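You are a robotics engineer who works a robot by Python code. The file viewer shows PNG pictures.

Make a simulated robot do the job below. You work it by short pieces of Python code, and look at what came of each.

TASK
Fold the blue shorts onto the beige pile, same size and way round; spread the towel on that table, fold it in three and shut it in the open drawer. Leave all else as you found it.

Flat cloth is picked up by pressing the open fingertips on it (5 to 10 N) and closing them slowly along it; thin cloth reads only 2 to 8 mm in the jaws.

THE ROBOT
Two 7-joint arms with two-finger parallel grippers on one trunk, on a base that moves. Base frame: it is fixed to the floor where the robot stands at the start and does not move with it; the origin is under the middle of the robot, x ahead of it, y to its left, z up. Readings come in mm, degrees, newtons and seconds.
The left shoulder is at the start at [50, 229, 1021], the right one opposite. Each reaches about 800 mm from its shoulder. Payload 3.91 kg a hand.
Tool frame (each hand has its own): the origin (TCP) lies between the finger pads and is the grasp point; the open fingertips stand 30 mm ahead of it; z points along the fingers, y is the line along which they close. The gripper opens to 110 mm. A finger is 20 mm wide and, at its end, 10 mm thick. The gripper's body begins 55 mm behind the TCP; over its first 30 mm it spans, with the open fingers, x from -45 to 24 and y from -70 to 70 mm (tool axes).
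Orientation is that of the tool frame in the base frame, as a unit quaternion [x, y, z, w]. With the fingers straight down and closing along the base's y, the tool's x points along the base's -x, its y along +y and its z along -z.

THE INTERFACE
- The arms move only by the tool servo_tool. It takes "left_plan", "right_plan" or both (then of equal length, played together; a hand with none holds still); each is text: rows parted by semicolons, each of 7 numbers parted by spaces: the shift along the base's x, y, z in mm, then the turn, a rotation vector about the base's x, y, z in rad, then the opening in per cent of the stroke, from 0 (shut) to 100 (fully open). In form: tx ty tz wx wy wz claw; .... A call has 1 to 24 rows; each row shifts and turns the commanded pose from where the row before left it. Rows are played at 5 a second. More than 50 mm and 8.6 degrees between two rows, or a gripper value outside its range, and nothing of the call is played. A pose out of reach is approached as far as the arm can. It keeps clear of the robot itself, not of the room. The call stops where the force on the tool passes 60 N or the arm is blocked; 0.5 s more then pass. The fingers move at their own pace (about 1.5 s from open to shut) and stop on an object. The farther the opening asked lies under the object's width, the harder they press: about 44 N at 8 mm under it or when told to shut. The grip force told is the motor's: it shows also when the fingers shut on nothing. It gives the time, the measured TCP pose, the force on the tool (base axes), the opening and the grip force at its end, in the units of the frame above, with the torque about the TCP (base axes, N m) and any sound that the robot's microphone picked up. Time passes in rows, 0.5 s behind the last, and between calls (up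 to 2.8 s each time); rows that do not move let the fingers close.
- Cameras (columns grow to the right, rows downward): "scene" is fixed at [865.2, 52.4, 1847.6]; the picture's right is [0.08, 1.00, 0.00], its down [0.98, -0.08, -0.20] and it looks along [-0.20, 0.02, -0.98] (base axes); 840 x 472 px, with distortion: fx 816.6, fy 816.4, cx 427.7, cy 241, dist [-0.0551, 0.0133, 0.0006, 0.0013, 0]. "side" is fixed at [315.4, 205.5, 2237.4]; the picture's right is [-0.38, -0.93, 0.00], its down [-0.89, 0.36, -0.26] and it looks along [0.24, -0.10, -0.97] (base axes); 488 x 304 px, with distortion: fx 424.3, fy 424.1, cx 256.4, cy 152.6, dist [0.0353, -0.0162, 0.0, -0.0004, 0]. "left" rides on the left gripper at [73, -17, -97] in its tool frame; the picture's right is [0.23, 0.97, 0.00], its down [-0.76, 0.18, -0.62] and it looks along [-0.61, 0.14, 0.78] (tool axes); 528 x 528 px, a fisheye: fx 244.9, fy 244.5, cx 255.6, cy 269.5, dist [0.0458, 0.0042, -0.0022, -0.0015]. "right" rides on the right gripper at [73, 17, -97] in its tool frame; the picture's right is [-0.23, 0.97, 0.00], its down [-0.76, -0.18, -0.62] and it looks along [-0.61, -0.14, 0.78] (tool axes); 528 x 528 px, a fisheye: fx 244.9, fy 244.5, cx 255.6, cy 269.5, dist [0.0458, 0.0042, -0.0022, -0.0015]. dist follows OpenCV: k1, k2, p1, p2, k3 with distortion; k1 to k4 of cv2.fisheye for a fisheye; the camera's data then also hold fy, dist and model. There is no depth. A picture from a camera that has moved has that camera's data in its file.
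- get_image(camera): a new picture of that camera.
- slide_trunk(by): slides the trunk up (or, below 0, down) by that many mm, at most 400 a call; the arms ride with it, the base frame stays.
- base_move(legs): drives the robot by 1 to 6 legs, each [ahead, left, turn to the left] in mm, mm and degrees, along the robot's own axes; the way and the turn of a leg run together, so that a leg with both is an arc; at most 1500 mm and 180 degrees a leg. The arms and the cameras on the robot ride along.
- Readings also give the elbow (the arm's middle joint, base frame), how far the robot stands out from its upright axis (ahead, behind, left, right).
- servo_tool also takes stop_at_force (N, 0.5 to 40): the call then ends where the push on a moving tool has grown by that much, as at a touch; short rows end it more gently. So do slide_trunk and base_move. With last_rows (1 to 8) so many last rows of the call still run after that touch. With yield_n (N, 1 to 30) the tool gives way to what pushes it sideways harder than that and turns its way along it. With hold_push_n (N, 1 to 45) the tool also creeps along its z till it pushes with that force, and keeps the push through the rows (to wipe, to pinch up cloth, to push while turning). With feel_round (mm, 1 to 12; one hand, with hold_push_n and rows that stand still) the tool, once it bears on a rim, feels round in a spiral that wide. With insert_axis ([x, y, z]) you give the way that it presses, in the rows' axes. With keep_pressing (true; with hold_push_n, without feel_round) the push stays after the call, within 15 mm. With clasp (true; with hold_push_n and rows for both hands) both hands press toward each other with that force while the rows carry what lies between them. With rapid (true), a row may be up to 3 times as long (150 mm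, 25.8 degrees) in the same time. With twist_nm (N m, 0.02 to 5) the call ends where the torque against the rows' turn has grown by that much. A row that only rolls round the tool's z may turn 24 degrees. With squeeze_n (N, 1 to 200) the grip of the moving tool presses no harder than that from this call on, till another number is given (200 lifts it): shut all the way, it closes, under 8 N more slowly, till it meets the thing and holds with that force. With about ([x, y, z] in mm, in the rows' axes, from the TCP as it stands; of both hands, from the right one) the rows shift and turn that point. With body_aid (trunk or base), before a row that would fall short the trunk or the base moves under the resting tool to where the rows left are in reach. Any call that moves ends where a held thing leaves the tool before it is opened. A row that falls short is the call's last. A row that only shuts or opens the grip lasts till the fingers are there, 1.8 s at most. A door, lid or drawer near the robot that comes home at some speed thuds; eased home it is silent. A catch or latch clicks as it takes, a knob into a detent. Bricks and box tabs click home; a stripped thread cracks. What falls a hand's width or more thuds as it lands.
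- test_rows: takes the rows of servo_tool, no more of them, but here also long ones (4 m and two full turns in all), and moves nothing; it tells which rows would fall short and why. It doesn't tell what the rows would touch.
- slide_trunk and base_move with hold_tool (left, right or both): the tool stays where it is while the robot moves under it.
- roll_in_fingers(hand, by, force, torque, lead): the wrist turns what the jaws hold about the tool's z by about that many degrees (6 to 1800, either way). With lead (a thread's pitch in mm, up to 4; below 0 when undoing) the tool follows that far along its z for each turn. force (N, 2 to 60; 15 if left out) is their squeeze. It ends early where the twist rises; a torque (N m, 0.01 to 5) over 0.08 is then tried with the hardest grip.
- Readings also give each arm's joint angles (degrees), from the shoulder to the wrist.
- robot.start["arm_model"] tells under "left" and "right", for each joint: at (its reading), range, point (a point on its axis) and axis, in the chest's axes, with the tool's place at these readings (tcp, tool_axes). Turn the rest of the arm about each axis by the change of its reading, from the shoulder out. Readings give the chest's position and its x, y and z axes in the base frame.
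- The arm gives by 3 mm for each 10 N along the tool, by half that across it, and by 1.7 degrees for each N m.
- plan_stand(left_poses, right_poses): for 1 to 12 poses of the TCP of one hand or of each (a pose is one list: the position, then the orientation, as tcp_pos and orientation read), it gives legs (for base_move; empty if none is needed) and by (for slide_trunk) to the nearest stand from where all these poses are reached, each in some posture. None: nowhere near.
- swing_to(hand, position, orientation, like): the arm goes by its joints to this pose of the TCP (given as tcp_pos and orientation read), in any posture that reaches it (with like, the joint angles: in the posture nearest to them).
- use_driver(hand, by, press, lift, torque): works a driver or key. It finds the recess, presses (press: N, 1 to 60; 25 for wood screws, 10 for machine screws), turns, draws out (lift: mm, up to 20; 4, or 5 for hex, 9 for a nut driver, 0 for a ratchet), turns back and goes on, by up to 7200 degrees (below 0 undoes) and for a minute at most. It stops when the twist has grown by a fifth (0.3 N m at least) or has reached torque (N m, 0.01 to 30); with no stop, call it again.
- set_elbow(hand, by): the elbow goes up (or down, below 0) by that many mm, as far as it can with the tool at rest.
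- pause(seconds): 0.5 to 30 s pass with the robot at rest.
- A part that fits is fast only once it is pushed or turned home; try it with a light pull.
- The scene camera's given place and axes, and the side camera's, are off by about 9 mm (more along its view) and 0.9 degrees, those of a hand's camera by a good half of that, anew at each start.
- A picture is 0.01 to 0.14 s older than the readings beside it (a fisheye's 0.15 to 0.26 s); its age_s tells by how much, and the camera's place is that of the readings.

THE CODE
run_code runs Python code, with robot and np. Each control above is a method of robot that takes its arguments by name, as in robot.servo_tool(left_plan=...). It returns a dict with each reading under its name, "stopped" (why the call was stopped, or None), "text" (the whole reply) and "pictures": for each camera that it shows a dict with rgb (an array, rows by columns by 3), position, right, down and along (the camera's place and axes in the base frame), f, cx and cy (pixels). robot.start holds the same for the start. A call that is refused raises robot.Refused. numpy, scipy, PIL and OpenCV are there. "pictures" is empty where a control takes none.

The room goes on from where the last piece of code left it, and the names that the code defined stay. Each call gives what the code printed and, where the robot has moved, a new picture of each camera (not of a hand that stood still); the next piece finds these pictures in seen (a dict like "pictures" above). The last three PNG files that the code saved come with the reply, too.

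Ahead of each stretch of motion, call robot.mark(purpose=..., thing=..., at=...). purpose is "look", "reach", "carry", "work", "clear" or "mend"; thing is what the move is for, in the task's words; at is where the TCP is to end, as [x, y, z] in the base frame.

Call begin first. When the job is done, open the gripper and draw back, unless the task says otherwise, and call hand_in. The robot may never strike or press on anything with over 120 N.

Request:
begin()

```text
The code runs in /workdir/runs/start0.
time_s: 0.0
left_tcp_pos: [482.4, 318.1, 854.9]
left_orientation: [0.001, 1.0, -0.001, 0.0]
left_wrist_force: [0.0, 0.0, 0.0]
left_wrist_torque: [0.0, 0.0, 0.0]
left_opening: 110.0
left_grip_force: 0.0
left_joint angles: [74.5, 55.8, -64.4, 94.9, 82.3, -103.2, 36.1]
left_elbow: [234.9, 475.1, 978.9]
right_tcp_pos: [507.6, -179.2, 818.5]
right_orientation: [0.003, 1.0, -0.001, 0.004]
right_wrist_force: [0.0, 0.0, 0.0]
right_wrist_torque: [0.0, 0.0, 0.0]
right_opening: 110.0
right_grip_force: 0.1
right_joint angles: [78.9, 37.0, -76.3, 90.1, -99.3, 96.7, -128.3]
right_elbow: [305.0, -400.0, 976.0]
trunk travel left (down, up): [-241.0, 262.0]
robot x, y, heading: [0.1, -1.6, -0.0]
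stands out: [550.0, 300.0, 550.0, 470.0]
chest position: [-0.1, -0.2, 1021.1]
chest axes: [[1.0, 0.0, 0.0], [0.0, 1.0, 0.0], [0.0, 0.0, 1.0]]
at 0 s; pictures: scene, right, left, side
```

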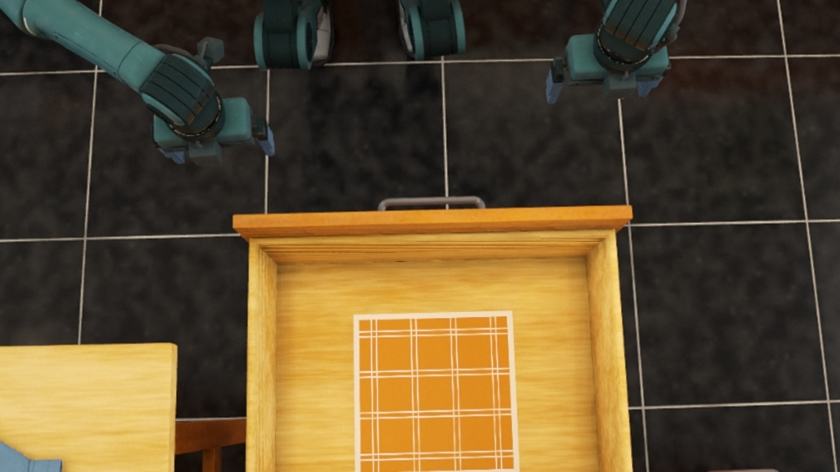

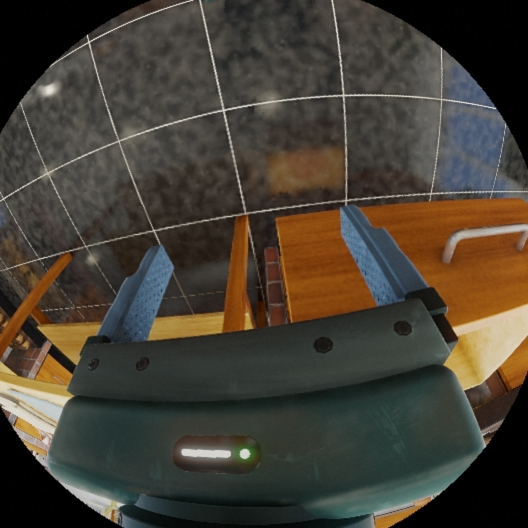

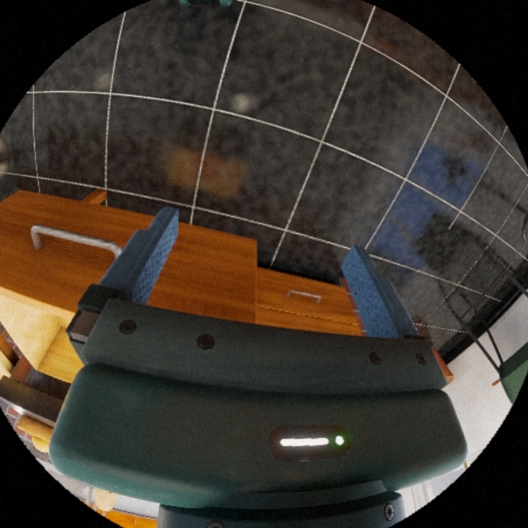

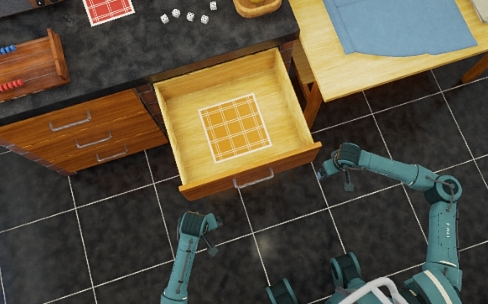

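```python
import cv2, json
from PIL import Image
print(robot.start.keys())
for k,v in robot.start['pictures'].items():
    print(k,{a:(b if a!='rgb' else b.shape) for a,b in v.items()})
print(robot.start['arm_model'])
print([m for m in dir(robot) if not m.startswith('_')])
def save(img,name,s=2):
    Image.fromarray(cv2.resize(np.ascontiguousarray(img),None,fx=s,fy=s,interpolation=cv2.INTER_CUBIC)).save(name)
P=robot.start['pictures']
save(P['side']['rgb'],'side.png',3)
save(P['scene']['rgb'],'scene.png',2)
```

```text
dict_keys(['stopped', 'text', 'time_s', 'left_tcp_pos', 'left_orientation', 'left_wrist_force', 'left_wrist_torque', 'left_opening', 'left_grip_force', 'left_joint angles', 'left_elbow', 'right_tcp_pos', 'right_orientation', 'right_wrist_force', 'right_wrist_torque', 'right_opening', 'right_grip_force', 'right_joint angles', 'right_elbow', 'trunk travel left (down, up)', 'robot x, y, heading', 'stands out', 'chest position', 'chest axes', 'pictures', 'arm_model'])
scene {'position': array([ 865.2,   52.4, 1847.6]), 'right': array([0.0833, 0.9965, 0.    ]), 'down': array([ 0.976 , -0.0816, -0.202 ]), 'along': array([-0.2013,  0.0168, -0.9794]), 'f': 816.6, 'cx': 427.7, 'cy': 241.0, 'fy': 816.4, 'dist': array([-0.0551,  0.0133,  0.0006,  0.0013,  0.    ]), 'model': 'radial', 'age_s': 0.071, 'rgb': (472, 840, 3)}
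right {'position': array([ 434.4, -161.9,  915.3]), 'right': array([2.324e-01, 9.726e-01, 4.000e-04]), 'down': array([ 0.757 , -0.1811,  0.6277]), 'along': array([ 0.6106, -0.1456, -0.7784]), 'f': 244.9, 'cx': 255.6, 'cy': 269.5, 'fy': 244.5, 'dist': array([ 0.0458,  0.0042, -0.0022, -0.0015]), 'model': 'fisheye', 'age_s': 0.204, 'rgb': (528, 528, 3)}
left {'position': array([410. , 301.5, 953.1]), 'right': array([-2.242e-01,  9.745e-01,  4.000e-04]), 'down': array([0.7626, 0.1752, 0.6227]), 'along': array([ 0.6068,  0.1398, -0.7824]), 'f': 244.9, 'cx': 255.6, 'cy': 269.5, 'fy': 244.5, 'dist': array([ 0.0458,  0.0042, -0.0022, -0.0015]), 'model': 'fisheye', 'age_s': 0.186, 'rgb': (528, 528, 3)}
side {'position': array([ 315.4,  205.5, 2237.4]), 'right': array([-0.3763, -0.9265,  0.    ]), 'down': array([-0.8948,  0.3634, -0.2595]), 'along': array([ 0.2404, -0.0976, -0.9658]), 'f': 424.3, 'cx': 256.4, 'cy': 152.6, 'fy': 424.1, 'dist': array([ 0.0353, -0.0162,  0.    , -0.0004,  0.    ]), 'model': 'radial', 'age_s': 0.084, 'rgb': (304, 488, 3)}
{'left': {'at': [74.52, 55.81, -64.44, 94.88, 82.31, -103.16, 36.12], 'range': [[-66.0, 170.0], [-23.0, 147.0], [-147.0, 147.0], [2.0, 144.0], [-164.0, 164.0], [-115.0, 115.0], [-172.0, 172.0]], 'point': [[50.0, 164.6, 0.0], [50.0, 229.0, 0.0], [100.4, 305.9, -13.9], [234.5, 475.3, -42.2], [322.1, 435.7, -22.8], [482.3, 318.3, 23.8], [482.4, 318.2, -31.2]], 'axis': [[0.0, -1.0, 0.0], [0.2669, 0.0, 0.9637], [-0.5415, -0.8272, 0.15], [0.1031, -0.2424, -0.9647], [-0.7853, 0.5754, -0.2285], [-0.5912, -0.8065, 0.0008], [-0.0003, 0.0012, 1.0]], 'slides': [False, False, False, False, False, False, False], 'tcp': [482.4, 318.1, -166.2], 'tool_axes': [[-1.0, 0.0021, -0.0003], [0.0021, 1.0, -0.0012], [0.0003, -0.0012, -1.0]]}, 'right': {'at':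 [78.88, 36.99, -76.33, 90.12, -99.3, 96.73, -128.26], 'range': [[-66.0, 170.0], [-23.0, 147.0], [-147.0, 147.0], [2.0, 144.0], [-164.0, 164.0], [-115.0, 115.0], [-172.0, 172.0]], 'point': [[50.0, -164.6, 0.0], [50.0, -229.0, 0.0], [122.9, -285.0, -14.3], [305.3, -400.0, -45.4], [380.3, -337.4, -37.0], [506.3, -178.8, -12.6], [506.7, -178.9, -67.6]], 'axis': [[0.0, -1.0, 0.0], [-0.1928, 0.0, -0.9812], [0.7837, -0.6017, -0.154], [0.0479, -0.1887, 0.9809], [0.6177, 0.7773, 0.1194], [-0.7824, 0.6227, -0.0067], [0.0067, -0.0024, -1.0]], 'slides': [False, False, False, False, False, False, False], 'tcp': [507.6, -179.3, -202.6], 'tool_axes': [[-1.0, 0.0044, -0.0067], [0.0044, 1.0, -0.0024], [0.0067, -0.0024, -1.0]]}}
['Refused', 'start']
at 0 s; pictures: side.png, scene.png
```

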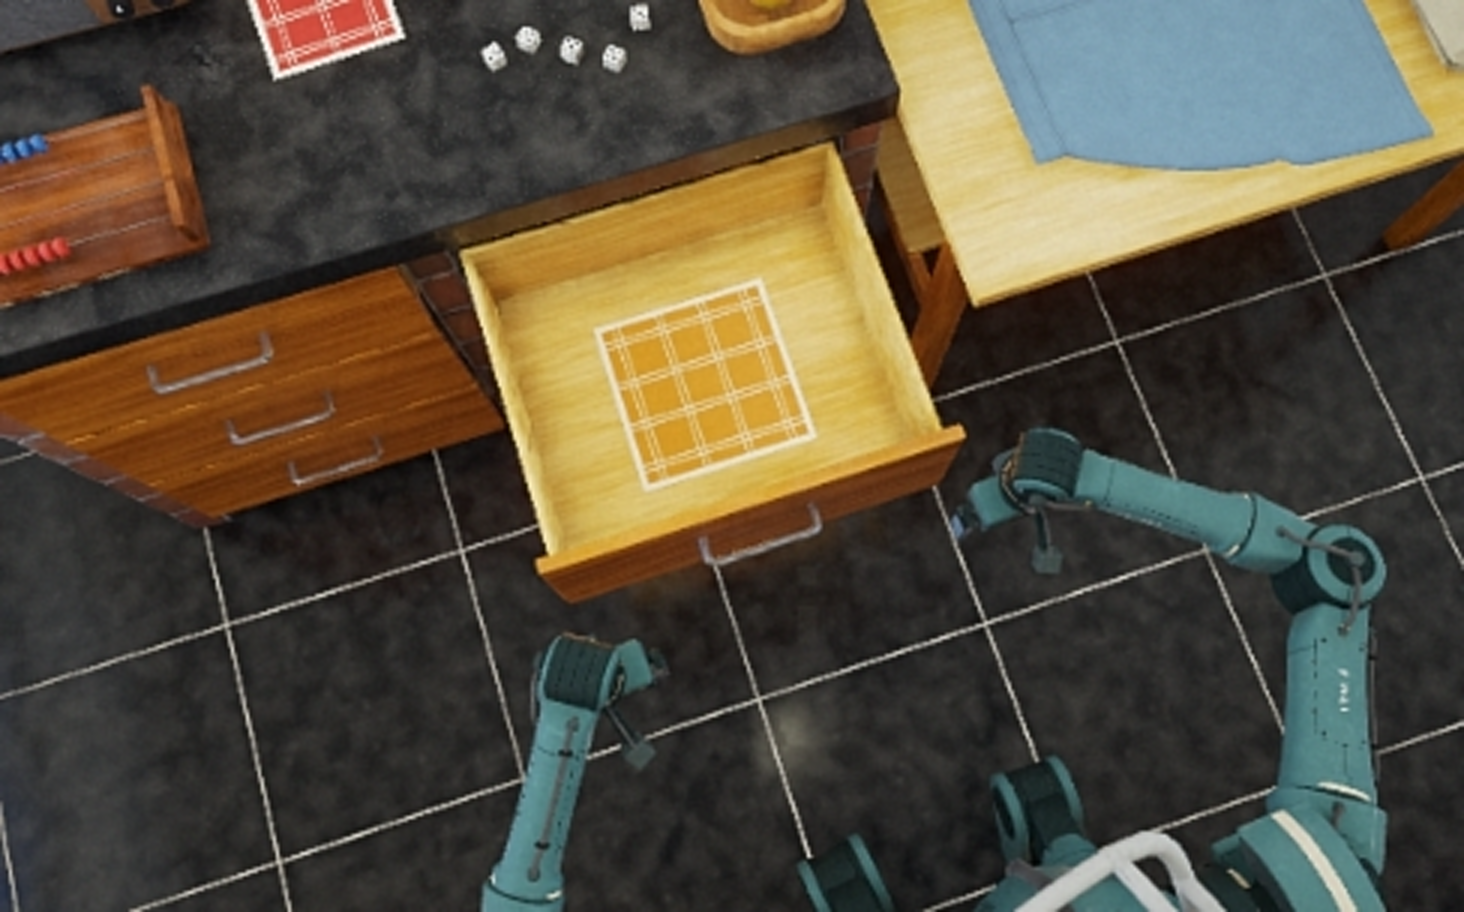

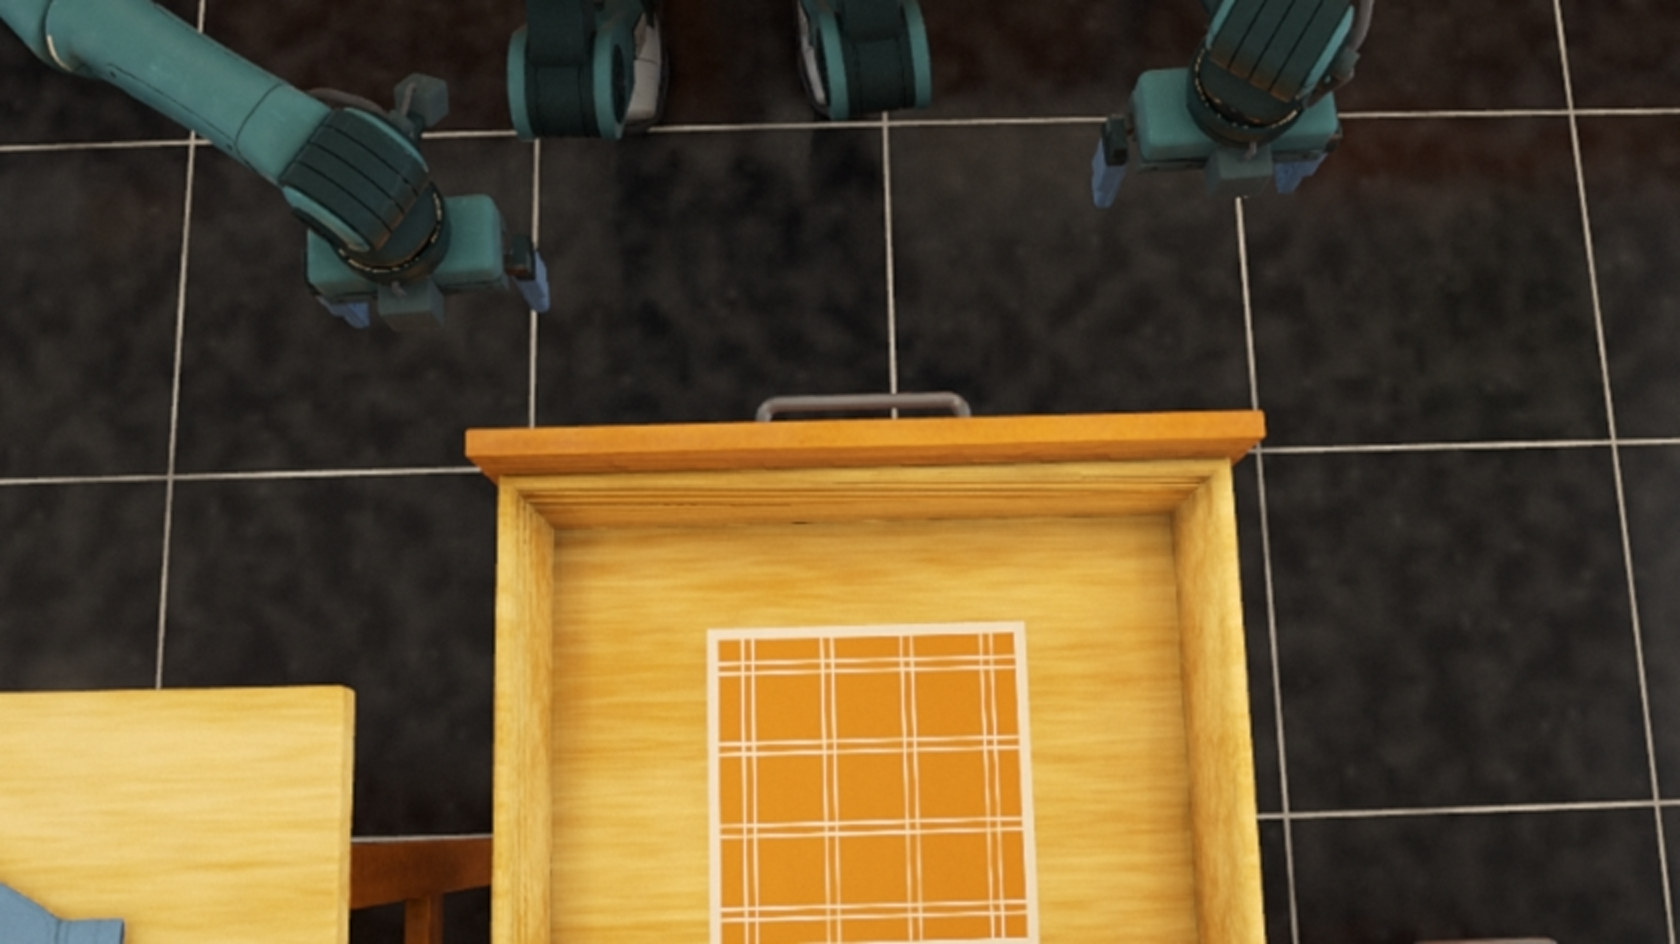

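```python
from scipy.spatial.transform import Rotation as Rot
def KD(c):
    K=np.array([[c['f'],0,c['cx']],[0,c.get('fy',c['f']),c['cy']],[0,0,1.]])
    return K,np.array(c['dist'],float)
def Rm(c): return np.array([c['right'],c['down'],c['along']],float)
def rays(c,uv):
    uv=np.array(uv,float).reshape(-1,1,2);K,D=KD(c)
    if c['model']=='fisheye':
        p=uv.reshape(-1,2); xd=(p[:,0]-K[0,2])/K[0,0]; yd=(p[:,1]-K[1,2])/K[1,1]
        td=np.hypot(xd,yd); t=td.copy()
        for _ in range(20):
            f=t*(1+D[0]*t**2+D[1]*t**4+D[2]*t**6+D[3]*t**8)-td
            df=1+3*D[0]*t**2+5*D[1]*t**4+7*D[2]*t**6+9*D[3]*t**8
            t=t-f/df
        s=np.sin(t)/np.maximum(td,1e-9)
        d=np.c_[xd*s,yd*s,np.cos(t)]
    else:
        n=cv2.undistortPoints(uv,K,D).reshape(-1,2); d=np.c_[n,np.ones(len(n))]
    d=d@Rm(c); return d/np.linalg.norm(d,axis=1,keepdims=True)
def onz(c,uv,z):
    d=rays(c,uv);p=np.array(c['position'],float)
    return p+d*((z-p[2])/d[:,2])[:,None]
def proj(c,X):
    X=np.array(X,float).reshape(-1,3);q=(X-np.array(c['position']))@Rm(c).T;K,D=KD(c)
    if c['model']=='fisheye':
        r=np.hypot(q[:,0],q[:,1]);t=np.arctan2(r,q[:,2])
        td=t*(1+D[0]*t**2+D[1]*t**4+D[2]*t**6+D[3]*t**8)
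        s=td/np.maximum(r,1e-9)
        return np.c_[K[0,0]*q[:,0]*s+K[0,2],K[1,1]*q[:,1]*s+K[1,2]]
    x=q[:,0]/q[:,2];y=q[:,1]/q[:,2];r2=x*x+y*y
    k=1+D[0]*r2+D[1]*r2**2+D[4]*r2**3
    xd=x*k+2*D[2]*x*y+D[3]*(r2+2*x*x);yd=y*k+D[2]*(r2+2*y*y)+2*D[3]*x*y
    return np.c_[K[0,0]*xd+K[0,2],K[1,1]*yd+K[1,2]]
def tri(*obs):
    A=np.zeros((3,3));b=np.zeros(3);L=[]
    for c,uv in obs:
        d=rays(c,uv)[0];p=np.array(c['position'],float);M=np.eye(3)-np.outer(d,d);A+=M;b+=M@p;L.append((M,p))
    X=np.linalg.solve(A,b)
    return X.round(1),[round(float(np.linalg.norm(M@(X-p))),1) for M,p in L]
np.set_printoptions(suppress=True,precision=1,linewidth=150)
P0=robot.start['pictures'];sc,sd=P0['scene'],P0['side']
print('drawer front top R',tri((sc,(233,215.5)),(sd,(964/3,434/3))))
print('drawer front top L',tri((sc,(632,205.5)),(sd,(539/3,570/3))))
print('mat near R',tri((sc,(353.5,315)),(sd,(817/3,436/3))))
print('mat near L',tri((sc,(512,311)),(sd,(646/3,490/3))))
print('table corner',tri((sc,(172,343)),(sd,(975/3,303/3))))
print('shorts corner',tri((sc,(61,460)),(sd,(1037/3,163/3))))
print('floor cross',tri((sc,(85,239)),(sd,(1115/3,343/3))))
save(P0['right']['rgb'],'r.png',2);save(P0['left']['rgb'],'l.png',2)
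```

```text
drawer front top R (array([ 605.6, -163.7,  839.4]), [10.8, 10.8])
drawer front top L (array([636.4, 341.2, 840.4]), [8.5, 8.5])
mat near R (array([719.4, -37.2, 624. ]), [10.1, 10.1])
mat near L (array([734. , 199.1, 625.4]), [8.8, 8.8])
table corner (array([ 757.3, -253. ,  808.7]), [12.3, 12.3])
shorts corner (array([ 890.4, -390. ,  828.5]), [10.1, 10.1])
floor cross (array([ 630. , -344.5,  884.3]), [2.3, 2.3])
at 0 s; pictures: r.png, l.png
```

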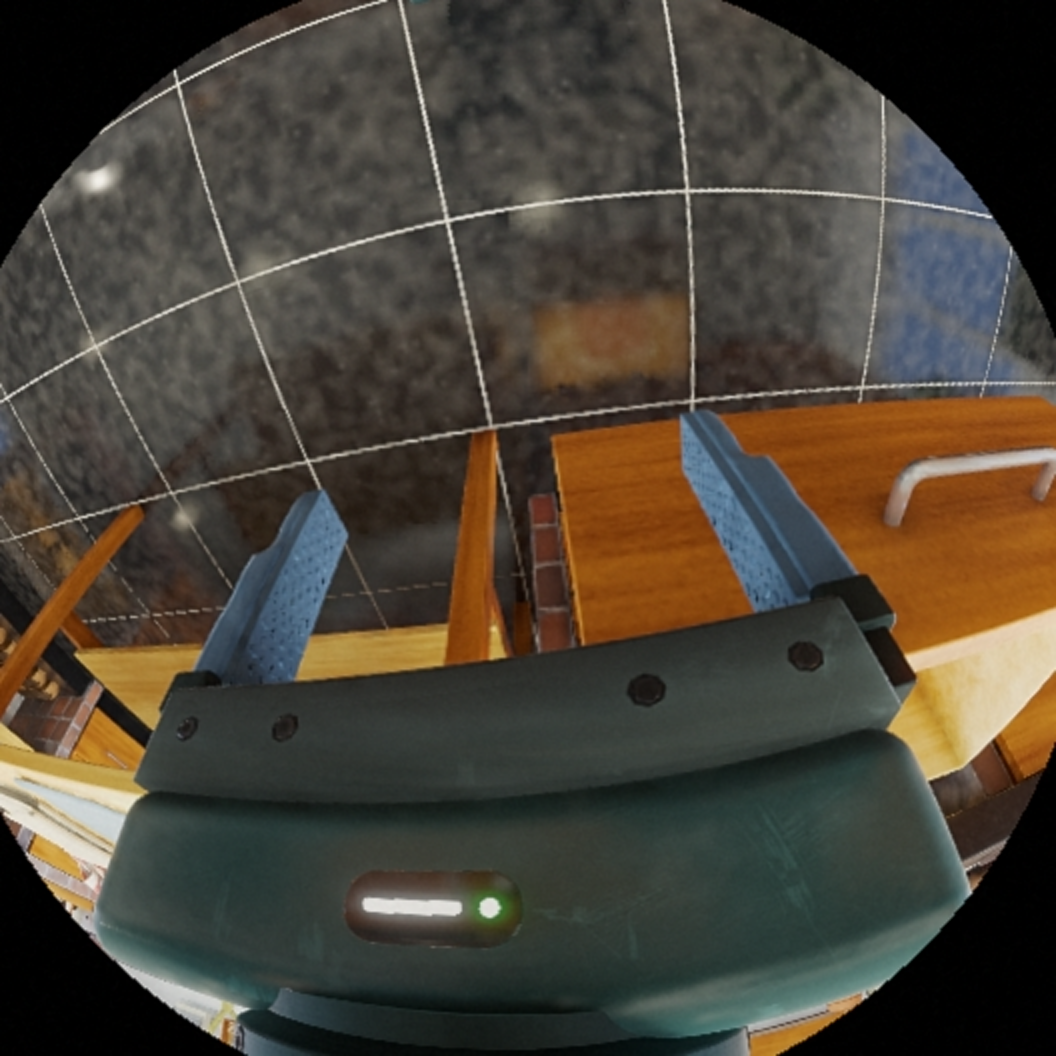

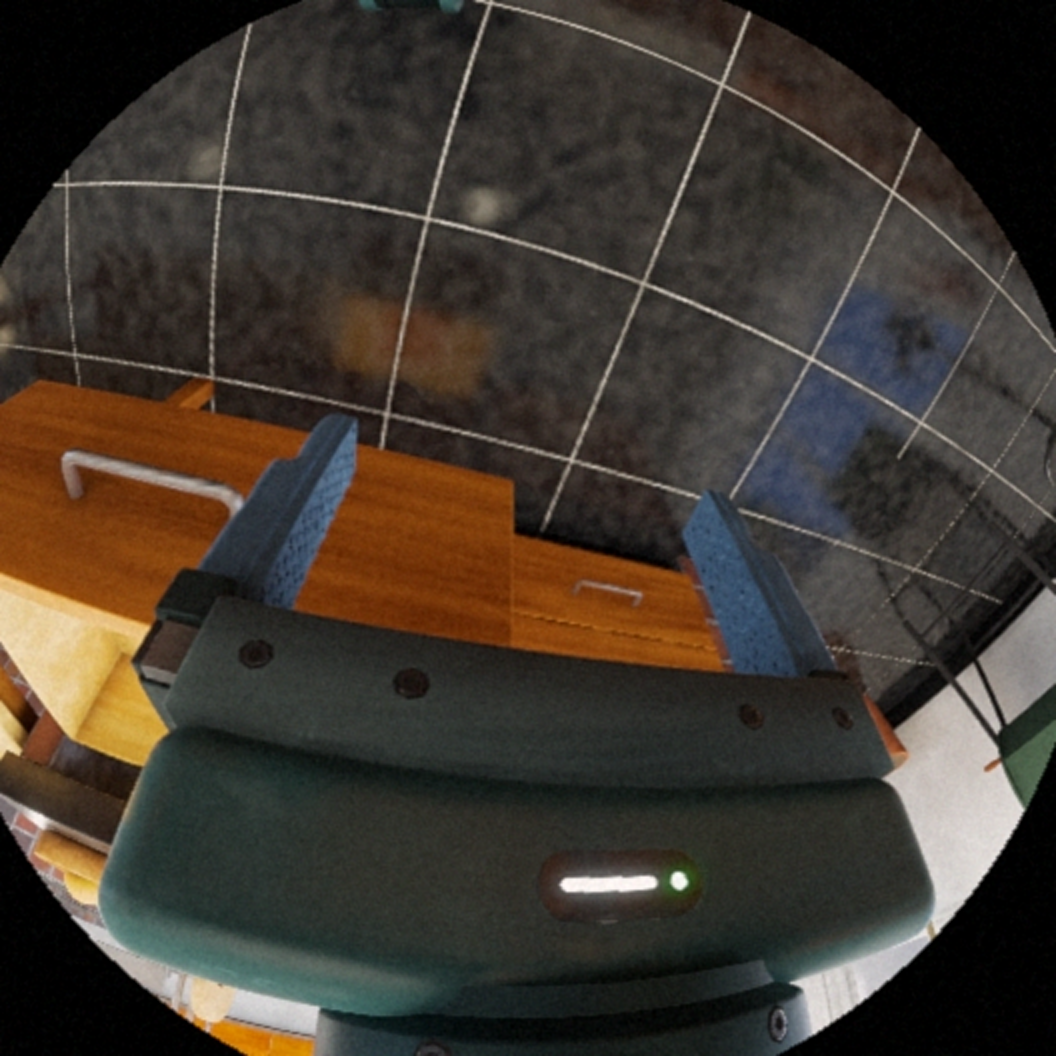

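```python
def fl(c,pts,s=1): return onz(c,np.array(pts)/s,0)[:,:2]
print('scene',fl(sc,[(192,142),(537,130),(886,124),(1571,113),(171,477),(1258,450),(1612,441),(1287,815),(1657,802)],2))
print('side',fl(sd,[(227,627),(463,549),(281,861),(761,697),(987,623),(1207,548),(1115,343),(1324,274),(1421,475)],3))
print('right',fl(P0['right'],[(180,82),(238,283),(449,220),(688,190),(884,199),(310,462),(490,427),(96,347),(174,493)],2))
print('left',fl(P0['left'],[(220,186),(428,218),(644,283),(722,84),(893,191),(810,360),(388,414),(573,460),(212,377)],2))
for z in (760,780,800):
    print(z,onz(sd,np.array([(975,303),(1464,152),(868,0),(1037,163),(1433,133),(1360,0),(968,0),(1450,65),(1413,0)])/3,z)[:,:2].tolist())
```

```text
scene [[  -5.6 -689.5]
 [  17.6 -265.4]
 [  46.4  157.9]
 [  97.4  997. ]
 [ 412.7 -712.5]
 [ 486.5  553.7]
 [ 510.1  972.2]
 [ 902.9  531.4]
 [ 926.4  951. ]]
side [[  944.9   971.5]
 [  921.6   548.1]
 [  533.8   994. ]
 [  480.3   153.9]
 [  449.9  -261.9]
 [  425.1  -679.9]
 [  835.2  -699.9]
 [  811.4 -1122.5]
 [  401.1 -1095.6]]
right [[   -2.4  -663.1]
 [  415.7  -696. ]
 [  441.7  -273.2]
 [  468.    144.9]
 [  497.8   564. ]
 [  831.5  -720. ]
 [  854.4  -306.7]
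 [  388.2 -1118.8]
 [  803.3 -1139.4]]
left [[ 439.9 -256.2]
 [ 465.3  161.6]
 [ 489.2  577.6]
 [  76.9  602.4]
 [  99.9 1021.5]
 [ 517.9  993.5]
 [ 875.5  139.3]
 [ 898.8  555.5]
 [ 850.  -276.8]]
760 [[771.4009741178031, -255.26537802740467], [723.8246929714206, -913.8941742978127], [1215.652616374965, -301.3396581323735], [915.8300039200437, -407.5591870684449], [762.21307650722, -891.2260144824838], [968.806719271317, -899.3560713712313], [1165.5667420858517, -423.7548398030883], [839.6169828520578, -959.6386865476229], [942.2935853364364, -963.0174011562331]]
780 [[765.2279542976081, -249.02786106480272], [718.2957273159255, -898.7406048609937], [1203.4656309089441, -294.4784200366327], [907.7018056809745, -399.26002384834953], [756.1644359696916, -876.3793106178232], [959.9613595952467, -884.3993085260813], [1154.0577838878573, -415.2364312501834], [832.5205027809592, -943.8658601424838], [933.8071417824033, -947.1988360938772]]
800 [[759.0549344774131, -242.79034410220083], [712.7667616604305, -883.5870354241747], [1191.2786454429229, -287.61718194089184], [899.5736074419053, -390.9608606282542], [750.1157954321632, -861.5326067531623], [951.1159999191764, -869.4425456809313], [1142.548825689863, -406.71802269727846], [825.4240227098605, -928.0930337373447], [925.3206982283699, -931.380271031521]]
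at 0 s; pictures: none, as the robot has not moved
```

```python
def show(r,keys=('tcp_pos','orientation','wrist_force','opening','grip_force')):
    print('stopped:',r['stopped'],'t',r.get('time_s'))
    for h in ('left','right'):
        print(' ',h,*[f"{k}={r.get(h+'_'+k)}" for k in keys])
robot.mark(purpose='reach',thing='blue shorts',at=[745,-960,968])
r=robot.slide_trunk(by=150);print(r['text'])
r=robot.base_move(legs=[[270,-735,-3.8]]);print(r['text'])
for k,v in r['pictures'].items(): print(k,v['position'],v['along'])
```

```text
time_s: 2.5
left_tcp_pos: [482.5, 317.9, 1003.9]
left_orientation: [0.001, 1.0, -0.001, 0.0]
left_wrist_force: [0.0, -0.1, 0.3]
left_wrist_torque: [0.01, 0.01, -0.01]
left_opening: 110.0
left_grip_force: 0.0
left_joint angles: [74.5, 55.8, -64.6, 94.9, 82.3, -103.0, 36.1]
left_elbow: [235.0, 475.1, 1129.0]
right_tcp_pos: [507.8, -179.0, 967.4]
right_orientation: [0.002, 1.0, -0.002, 0.003]
right_wrist_force: [-0.3, -0.3, -0.1]
right_wrist_torque: [0.05, -0.05, 0.0]
right_opening: 110.0
right_grip_force: 0.1
right_joint angles: [78.8, 36.9, -76.4, 90.1, -99.4, 96.6, -128.3]
right_elbow: [305.1, -399.9, 1125.0]
trunk travel left (down, up): [-391.0, 112.0]
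robot x, y, heading: [0.1, -1.6, -0.0]
stands out: [550.0, 300.0, 550.0, 470.0]
chest position: [0.4, 0.1, 1171.0]
chest axes: [[1.0, 0.0, -0.0002], [0.0, 1.0, 0.0], [0.0002, 0.0, 1.0]]
time_s: 9.4
left_tcp_pos: [746.5, -462.8, 1004.7]
left_orientation: [0.036, 0.999, -0.001, 0.0]
left_wrist_force: [0.3, 0.1, 0.0]
left_wrist_torque: [-0.01, 0.04, -0.01]
left_opening: 110.0
left_grip_force: 0.1
left_joint angles: [74.6, 55.8, -64.5, 94.9, 82.3, -103.1, 36.1]
left_elbow: [509.9, -288.8, 1129.0]
right_tcp_pos: [737.2, -960.3, 968.6]
right_orientation: [0.037, 0.999, -0.002, 0.003]
right_wrist_force: [-0.8, -0.1, 0.0]
right_wrist_torque: [0.03, -0.12, 0.0]
right_opening: 110.0
right_grip_force: 0.0
right_joint angles: [78.9, 37.0, -76.4, 90.1, -99.3, 96.7, -128.3]
right_elbow: [520.1, -1167.1, 1125.9]
trunk travel left (down, up): [-391.0, 112.0]
robot x, y, heading: [240.7, -747.6, -3.9]
stands out: [550.0, 300.0, 550.0, 470.0]
chest position: [242.8, -745.7, 1171.3]
chest axes: [[0.9975, -0.0701, 0.0001], [0.0701, 0.9975, -0.0004], [-0.0001, 0.0004, 1.0]]
at 9 s; pictures: scene, right, left, side
```

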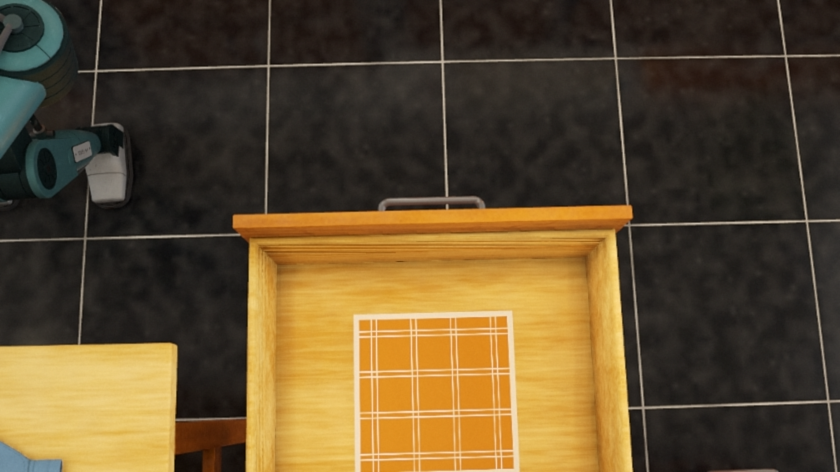

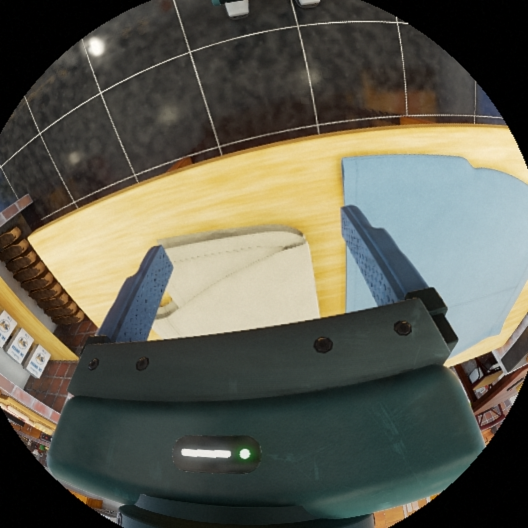

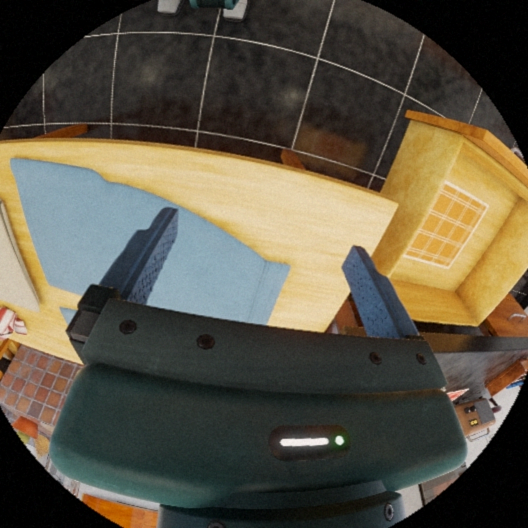

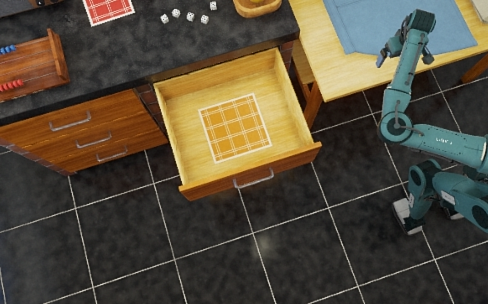

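```python
from PIL import ImageDraw
TH=np.radians(-3.9); EX=np.array([np.cos(TH),np.sin(TH),0]); EY=np.array([-np.sin(TH),np.cos(TH),0]); EZ=np.array([0,0,1.])
RT=np.array([EX,EY,EZ]).T   # table frame -> base
def T2B(p): return np.array(p,float)@RT.T
def B2T(p): return np.array(p,float)@RT
def ortho(c,z,xr=(700,1500),yr=(-1500,-100),s=1.0,grid=100):
    # image: up = +X(table), left = +Y(table)
    W=int((yr[1]-yr[0])*s);H=int((xr[1]-xr[0])*s)
    u,v=np.meshgrid(np.arange(W),np.arange(H))
    X=np.c_[(xr[1]-v/s).ravel(),(yr[1]-u/s).ravel(),np.full(W*H,z)]
    uv=proj(c,T2B(X)).astype(np.float32)
    im=cv2.remap(np.ascontiguousarray(c['rgb']),uv[:,0].reshape(H,W),uv[:,1].reshape(H,W),cv2.INTER_CUBIC)
    if grid:
        o=im.copy()
        for x in range(int(np.ceil(xr[0]/grid)*grid),xr[1],grid):
            cv2.line(o,(0,int(round((xr[1]-x)*s))),(W,int(round((xr[1]-x)*s))),(255,0,255),1)
        for y in range(int(np.ceil(yr[0]/grid)*grid),yr[1],grid):
            cv2.line(o,(int(round((yr[1]-y)*s)),0),(int(round((yr[1]-y)*s)),H),(255,0,255),1)
        im=cv2.addWeighted(im,.75,o,.25,0)
        for x in range(int(np.ceil(xr[0]/grid)*grid),xr[1],grid):
            cv2.putText(im,str(x),(2,int((xr[1]-x)*s)-2),0,.4,(255,0,0),1,cv2.LINE_AA)
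        for y in range(int(np.ceil(yr[0]/grid)*grid),yr[1],grid):
            cv2.putText(im,str(y),(int((yr[1]-y)*s)+2,12),0,.4,(255,0,0),1,cv2.LINE_AA)
    return im
P1=dict(seen)
print({k:v['position'] for k,v in P1.items()})
print('hem corner',tri((P1['right'],(342.5,158)),(P1['left'],(11,157))),tri((P1['right'],(342.5,158)),(P1['left'],(11,157)),(sd,(1433/3,133/3))))
print('table corner',tri((P1['left'],(398,204)),(sc,(176,345))),tri((P1['left'],(398,204)),(sd,(975/3,303/3))))
print('waist corner',tri((P1['left'],(290,265)),(sc,(61,460))),tri((P1['left'],(290,265)),(sd,(1037/3,163/3))))
save(P1['right']['rgb'],'r.png',2);save(P1['left']['rgb'],'l.png',2)
Image.fromarray(np.vstack([ortho(P1['left'],780),ortho(P1['right'],780)])).save('o.png')
```

```text
{'scene': array([ 865.2,   52.4, 1847.6]), 'right': array([ 665.1, -937.7, 1065.3]), 'left': array([ 673.1, -474.2, 1103. ]), 'side': array([ 315.4,  205.5, 2237.4])}
hem corner (array([ 749.1, -862.1,  793.3]), [0.8, 0.8]) (array([ 749.7, -862.9,  794.8]), [0.4, 2.3, 2.6])
table corner (array([ 758.3, -259.9,  809.8]), [1.6, 1.6]) (array([ 762. , -245.6,  791. ]), [0.1, 0.1])
waist corner (array([ 885.2, -396.5,  823. ]), [8.8, 8.8]) (array([ 894.2, -387. ,  805. ]), [3.4, 3.4])
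at 9 s; pictures: r.png, l.png, o.png
```

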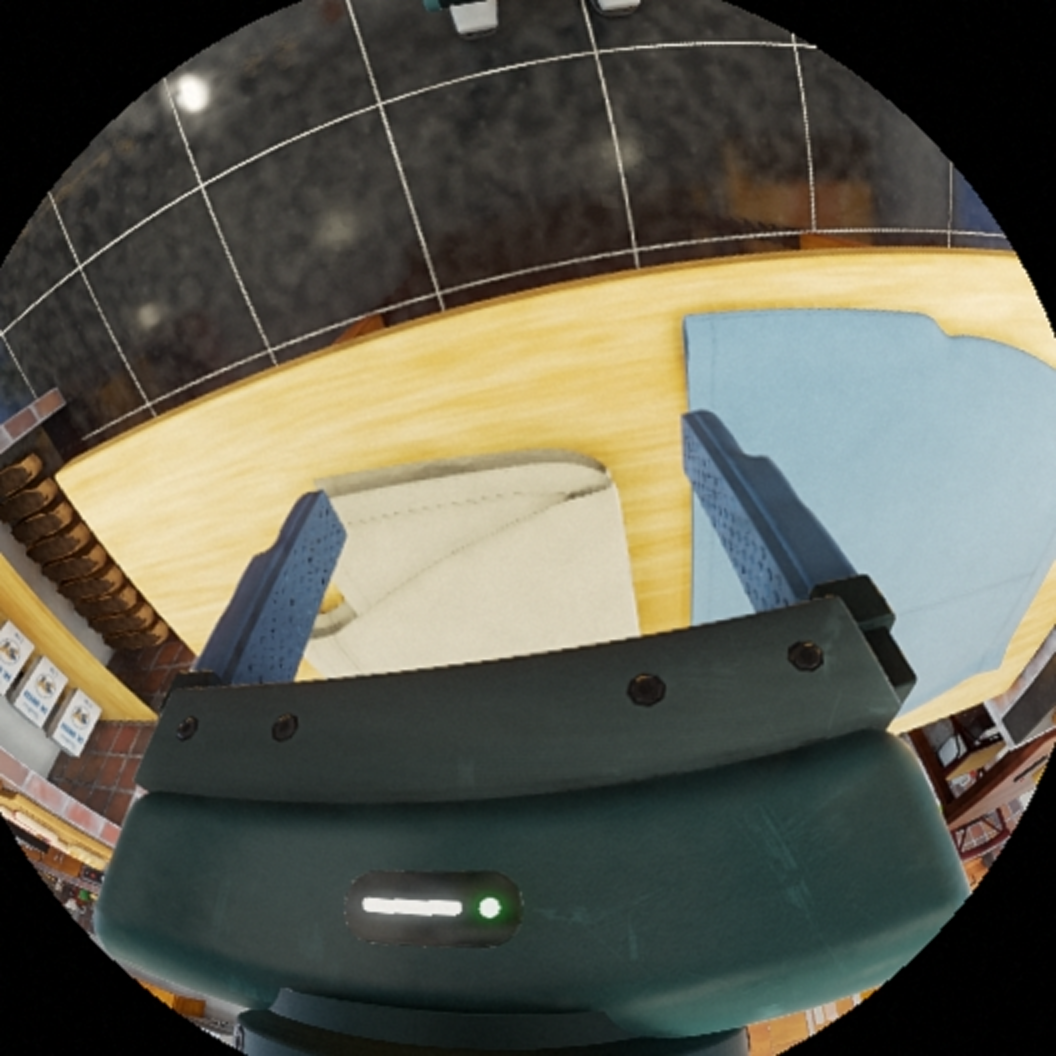

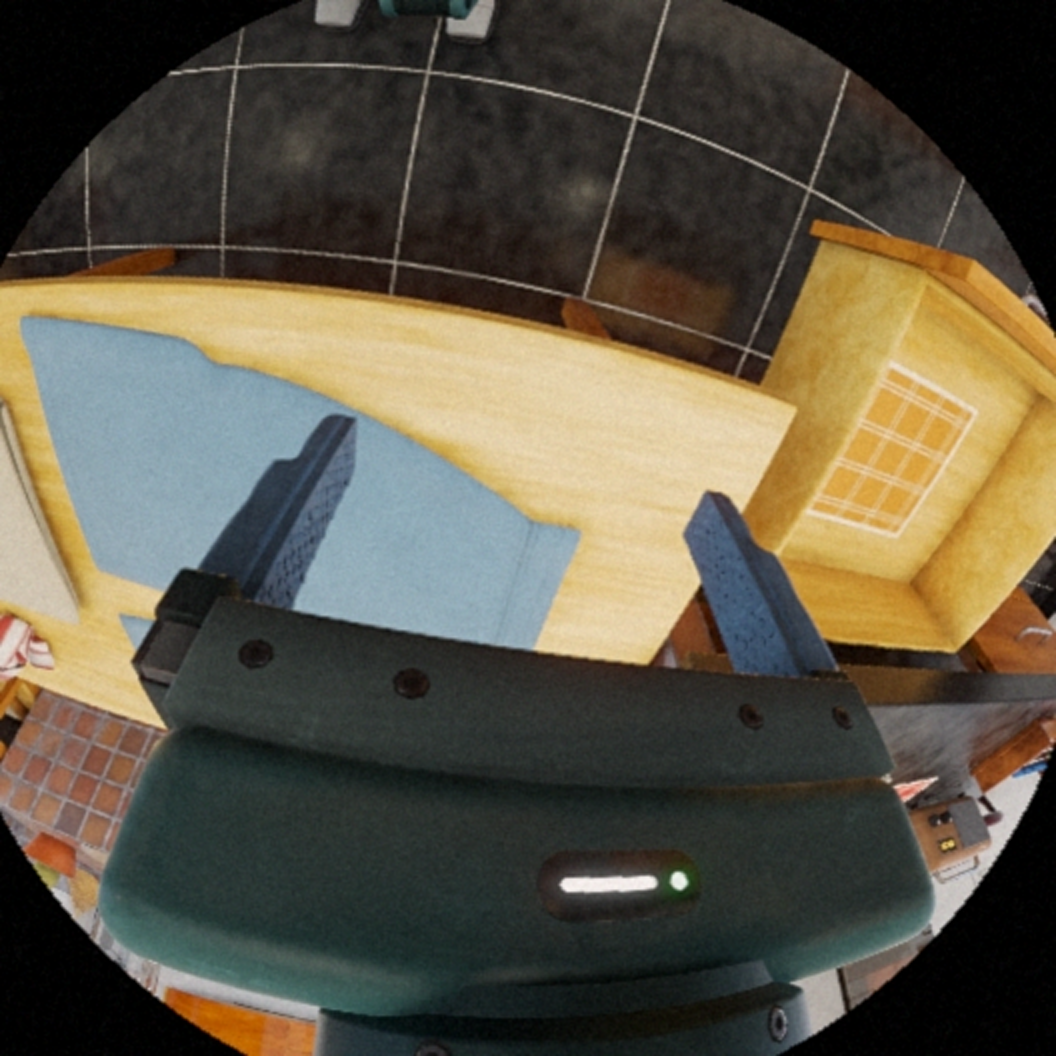

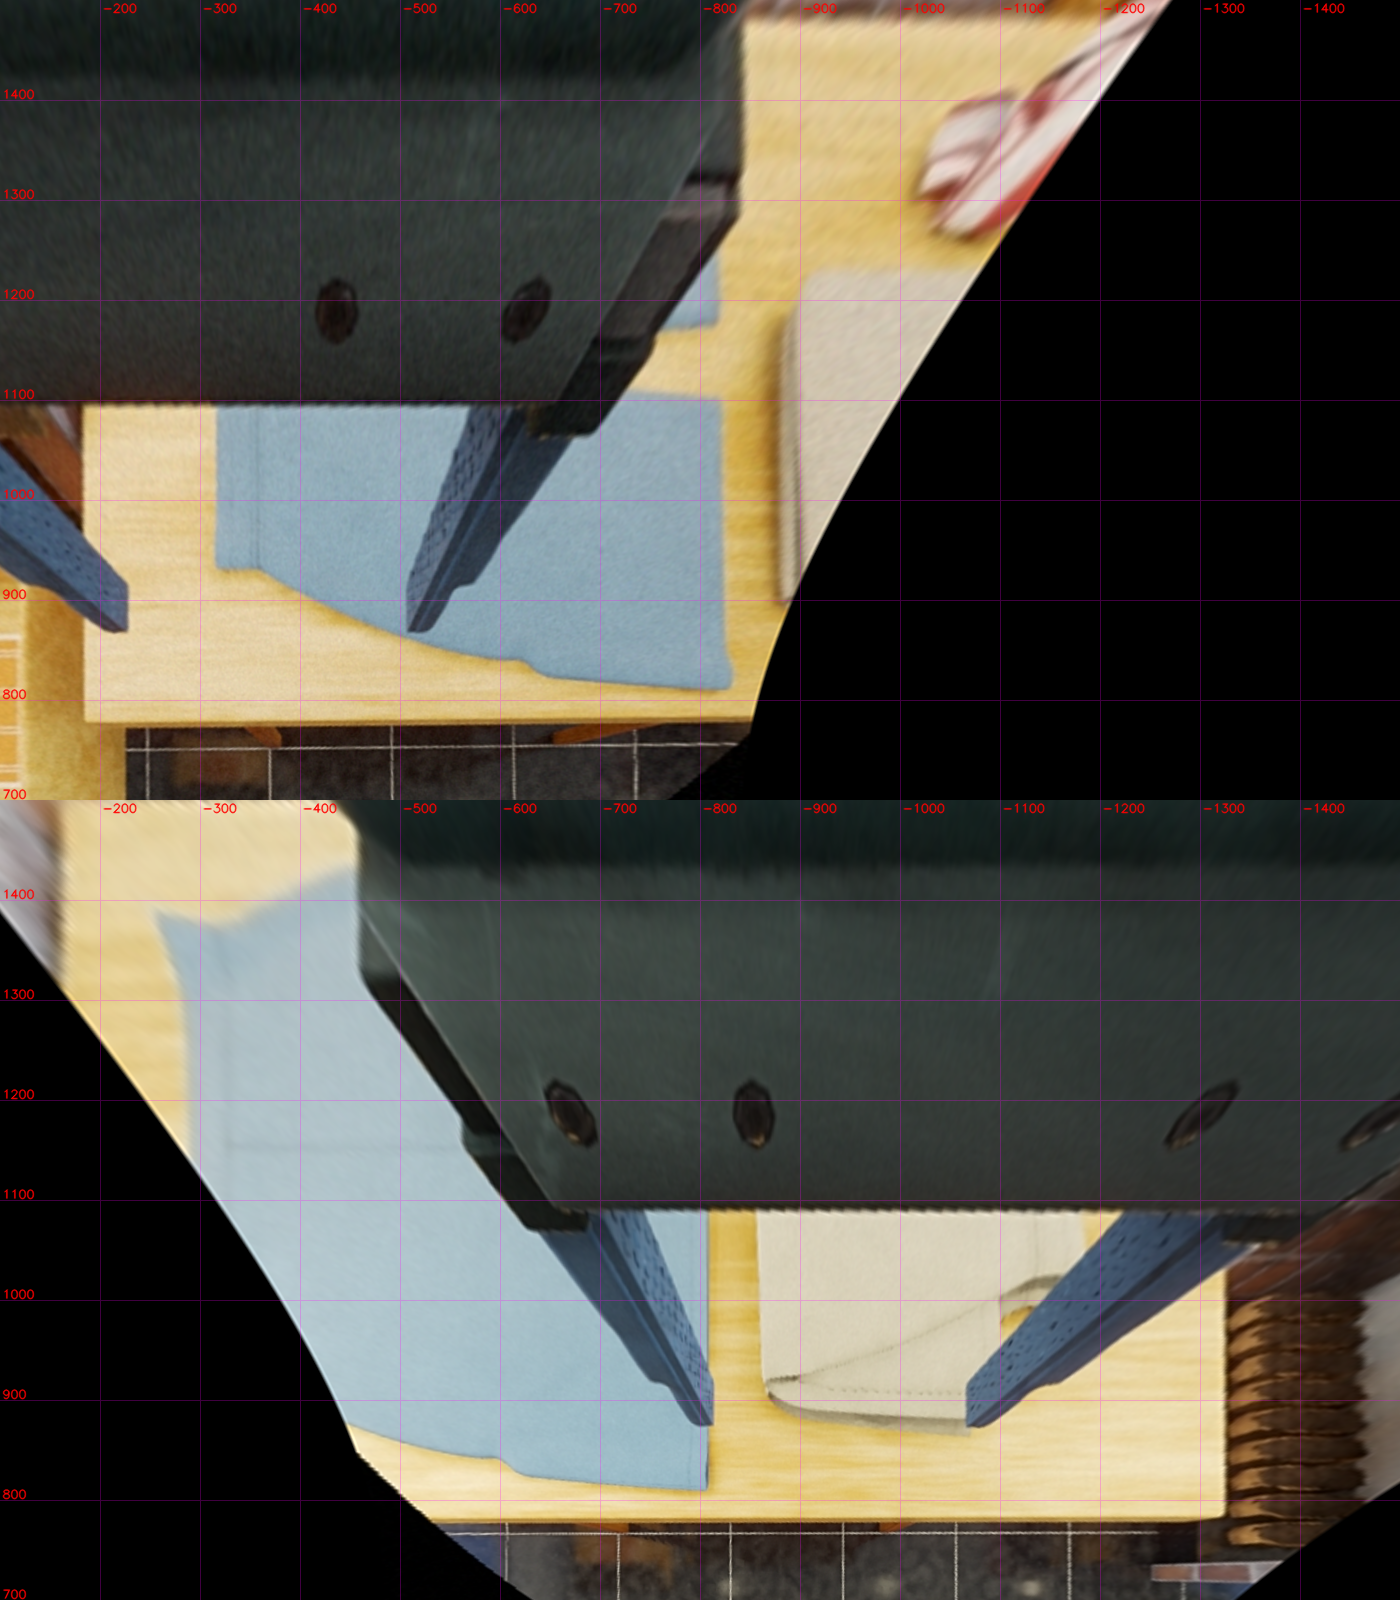

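```python
from scipy.spatial.transform import Slerp
D0=Rot.from_matrix(np.diag([-1,1,-1.])); RTr=Rot.from_matrix(RT)
def ori(yaw=0,pitch=0,roll=0,spin=0):
    # table-frame: yaw about z, pitch>0 tips fingers forward, roll>0 tips fingers to the left, spin about the tool's own z
    return RTr*Rot.from_euler('z',yaw,degrees=True)*Rot.from_euler('y',-pitch,degrees=True)*Rot.from_euler('x',roll,degrees=True)*D0*Rot.from_euler('z',spin,degrees=True)
S={'r':r}; GR={'left':100,'right':100}
def pose(h):
    r=S['r'];return B2T(r[h+'_tcp_pos']),Rot.from_quat(r[h+'_orientation'])
def rows_from(h,seq):
    p,R=pose(h);out=[]
    for q,Q,g in seq:
        d=T2B(np.array(q,float)-p);w=(Q*R.inv()).as_rotvec()
        out.append(' '.join([f'{x:.2f}' for x in d]+[f'{x:.4f}' for x in w]+[f'{g:.1f}']))
        p,R=np.array(q,float),Q
    return '; '.join(out)
def interp(h,wps,ns):
    p,R=pose(h);g=GR[h];seq=[]
    for (q,Q,gg),n in zip(wps,ns):
        q=p if q is None else np.array(q,float);Q=R if Q is None else Q;gg=g if gg is None else gg
        sl=Slerp([0,1],Rot.concatenate([R,Q]))
        for i in range(1,n+1):
            t=i/n;seq.append((p+(q-p)*t,sl(t),g+(gg-g)*t))
        p,R,g=q,Q,gg
    return seq
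def counts(plans,step,ang=7.5):
    ns=None
    for h,wps in plans.items():
        p,R=pose(h);c=[]
        for q,Q,g in wps:
            q=p if q is None else np.array(q,float);Q=R if Q is None else Q
            c.append(max(1,int(np.ceil(max(np.linalg.norm(q-p)/step,np.degrees((Q*R.inv()).magnitude())/ang)))));p,R=q,Q
        ns=c if ns is None else [max(a,b) for a,b in zip(ns,c)]
    return ns
def state(r=None):
    r=r or S['r'];print('stopped:',r['stopped'],'t',r['time_s'],'base',B2T(list(r['robot x, y, heading'][:2])+[0])[:2],r['robot x, y, heading'][2],'chest z',r['chest position'][2])
    for h in ('left','right'):
        R=Rot.from_quat(r[h+'_orientation'])
        print(f" {h}: T{B2T(r[h+'_tcp_pos'])} z-axis{np.round(B2T(R.apply([0,0,1]))*100)} y-axis{np.round(B2T(R.apply([0,1,0]))*100)} F{B2T(r[h+'_wrist_force'])} open {r[h+'_opening']} grip {r[h+'_grip_force']} q{np.round(r[h+'_joint angles'])} elbow{np.round(B2T(r[h+'_elbow']))}")
    extra=[l for l in r['text'].split('\n') if not any(l.startswith(k) for k in ('left_','right_','time_s','trunk travel','robot x','stands out','chest '))]
    if extra: print(' ',extra)
def play(seqs,test=False,**kw):
    a={h+'_plan':rows_from(h,s) for h,s in seqs.items()}
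    if test:
        t=robot.test_rows(**a);print(t['text']);return t
    r=robot.servo_tool(**a,**kw);S['r']=r
    for h,s in seqs.items(): GR[h]=s[-1][2]
    state(r);return r
def go(left=None,right=None,step=45,ns=None,test=False,**kw):
    plans={h:w for h,w in (('left',left),('right',right)) if w is not None}
    ns=ns or counts(plans,step)
    return play({h:interp(h,w,ns) for h,w in plans.items()},test=test,**kw)
def mark(purpose,thing,atT): robot.mark(purpose=purpose,thing=thing,at=[float(x) for x in T2B(atT).round(0)])
state()
print('legs',B2T(onz(P0['right'],[(242,216),(66,254)],0)),B2T(onz(P1['left'],[(285,150),(85,127)],0)))
print('kneeR start',tri((sc,(283,48)),(sd,(1035/3,795/3))),'kneeL',tri((sc,(437,35)),(sd,(845/3,880/3))))
go(left=[((860,-540,1250),ori(0,22),100)],right=[((860,-1000,1250),ori(0,22),100)],test=True);
```

```text
stopped: None t 9.4 base [ 291.  -729.5] -3.9 chest z 1171.3
 left: T[ 776.2 -411.  1004.7] z-axis[   0.   -0. -100.] y-axis[  0. 100.  -0.] F[0.3 0.1 0. ] open 110.0 grip 0.1 q[  75.   56.  -64.   95.   82. -103.   36.] elbow[ 528. -253. 1129.]
 right: T[ 800.8 -907.9  968.6] z-axis[   1.   -0. -100.] y-axis[  1. 100.  -0.] F[-0.8 -0.2  0. ] open 110.0 grip 0.0 q[  79.   37.  -76.   90.  -99.   97. -128.] elbow[  598. -1129.  1126.]
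legs [[  882.5  -262.2     0. ]
 [  891.6 -1262.      0. ]] [[  878.3  -255.3     0. ]
 [  899.2 -1207.9     0. ]]
kneeR start (array([ 184.1, -149.1,  427.1]), [14.1, 14.1]) kneeL (array([178.6, 138.4, 418.6]), [11.2, 11.2])
every row is in reach
at 9 s; pictures: scene, side
```

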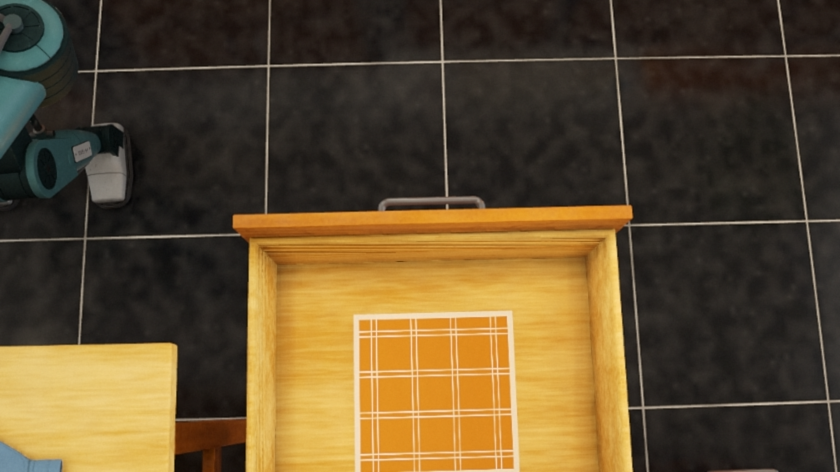

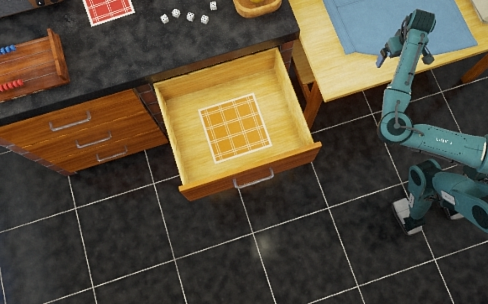

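```python
mark('look','blue shorts, beige pile and towel',(880,-540,1200))
r=go(left=[((880,-540,1200),ori(0,22),100)],right=[((880,-1000,1200),ori(0,22),100)])
```

```text
stopped: None t 11.1 base [ 291.  -729.7] -3.9 chest z 1172.9
 left: T[ 880.4 -540.1 1199.9] z-axis[ 37.   0. -93.] y-axis[  0. 100.   0.] F[0.3 0.2 0. ] open 110.0 grip 0.1 q[  99.   29.  -65.   74.   74. -105.   41.] elbow[ 619. -365. 1225.]
 right: T[  880.1 -1000.3  1200.7] z-axis[ 37.   0. -93.] y-axis[ -0. 100.   0.] F[-0.1  0.2 -0.1] open 110.0 grip 0.1 q[ 101.   39.  -68.   74. -102.  102. -148.] elbow[  588. -1140.  1228.]
  ["left joints allow a turn about the tool's z of: [210.0, -130.0]", "right joints allow a turn about the tool's z of: [320.0, -20.0]"]
at 11 s; pictures: scene, right, left, side
```

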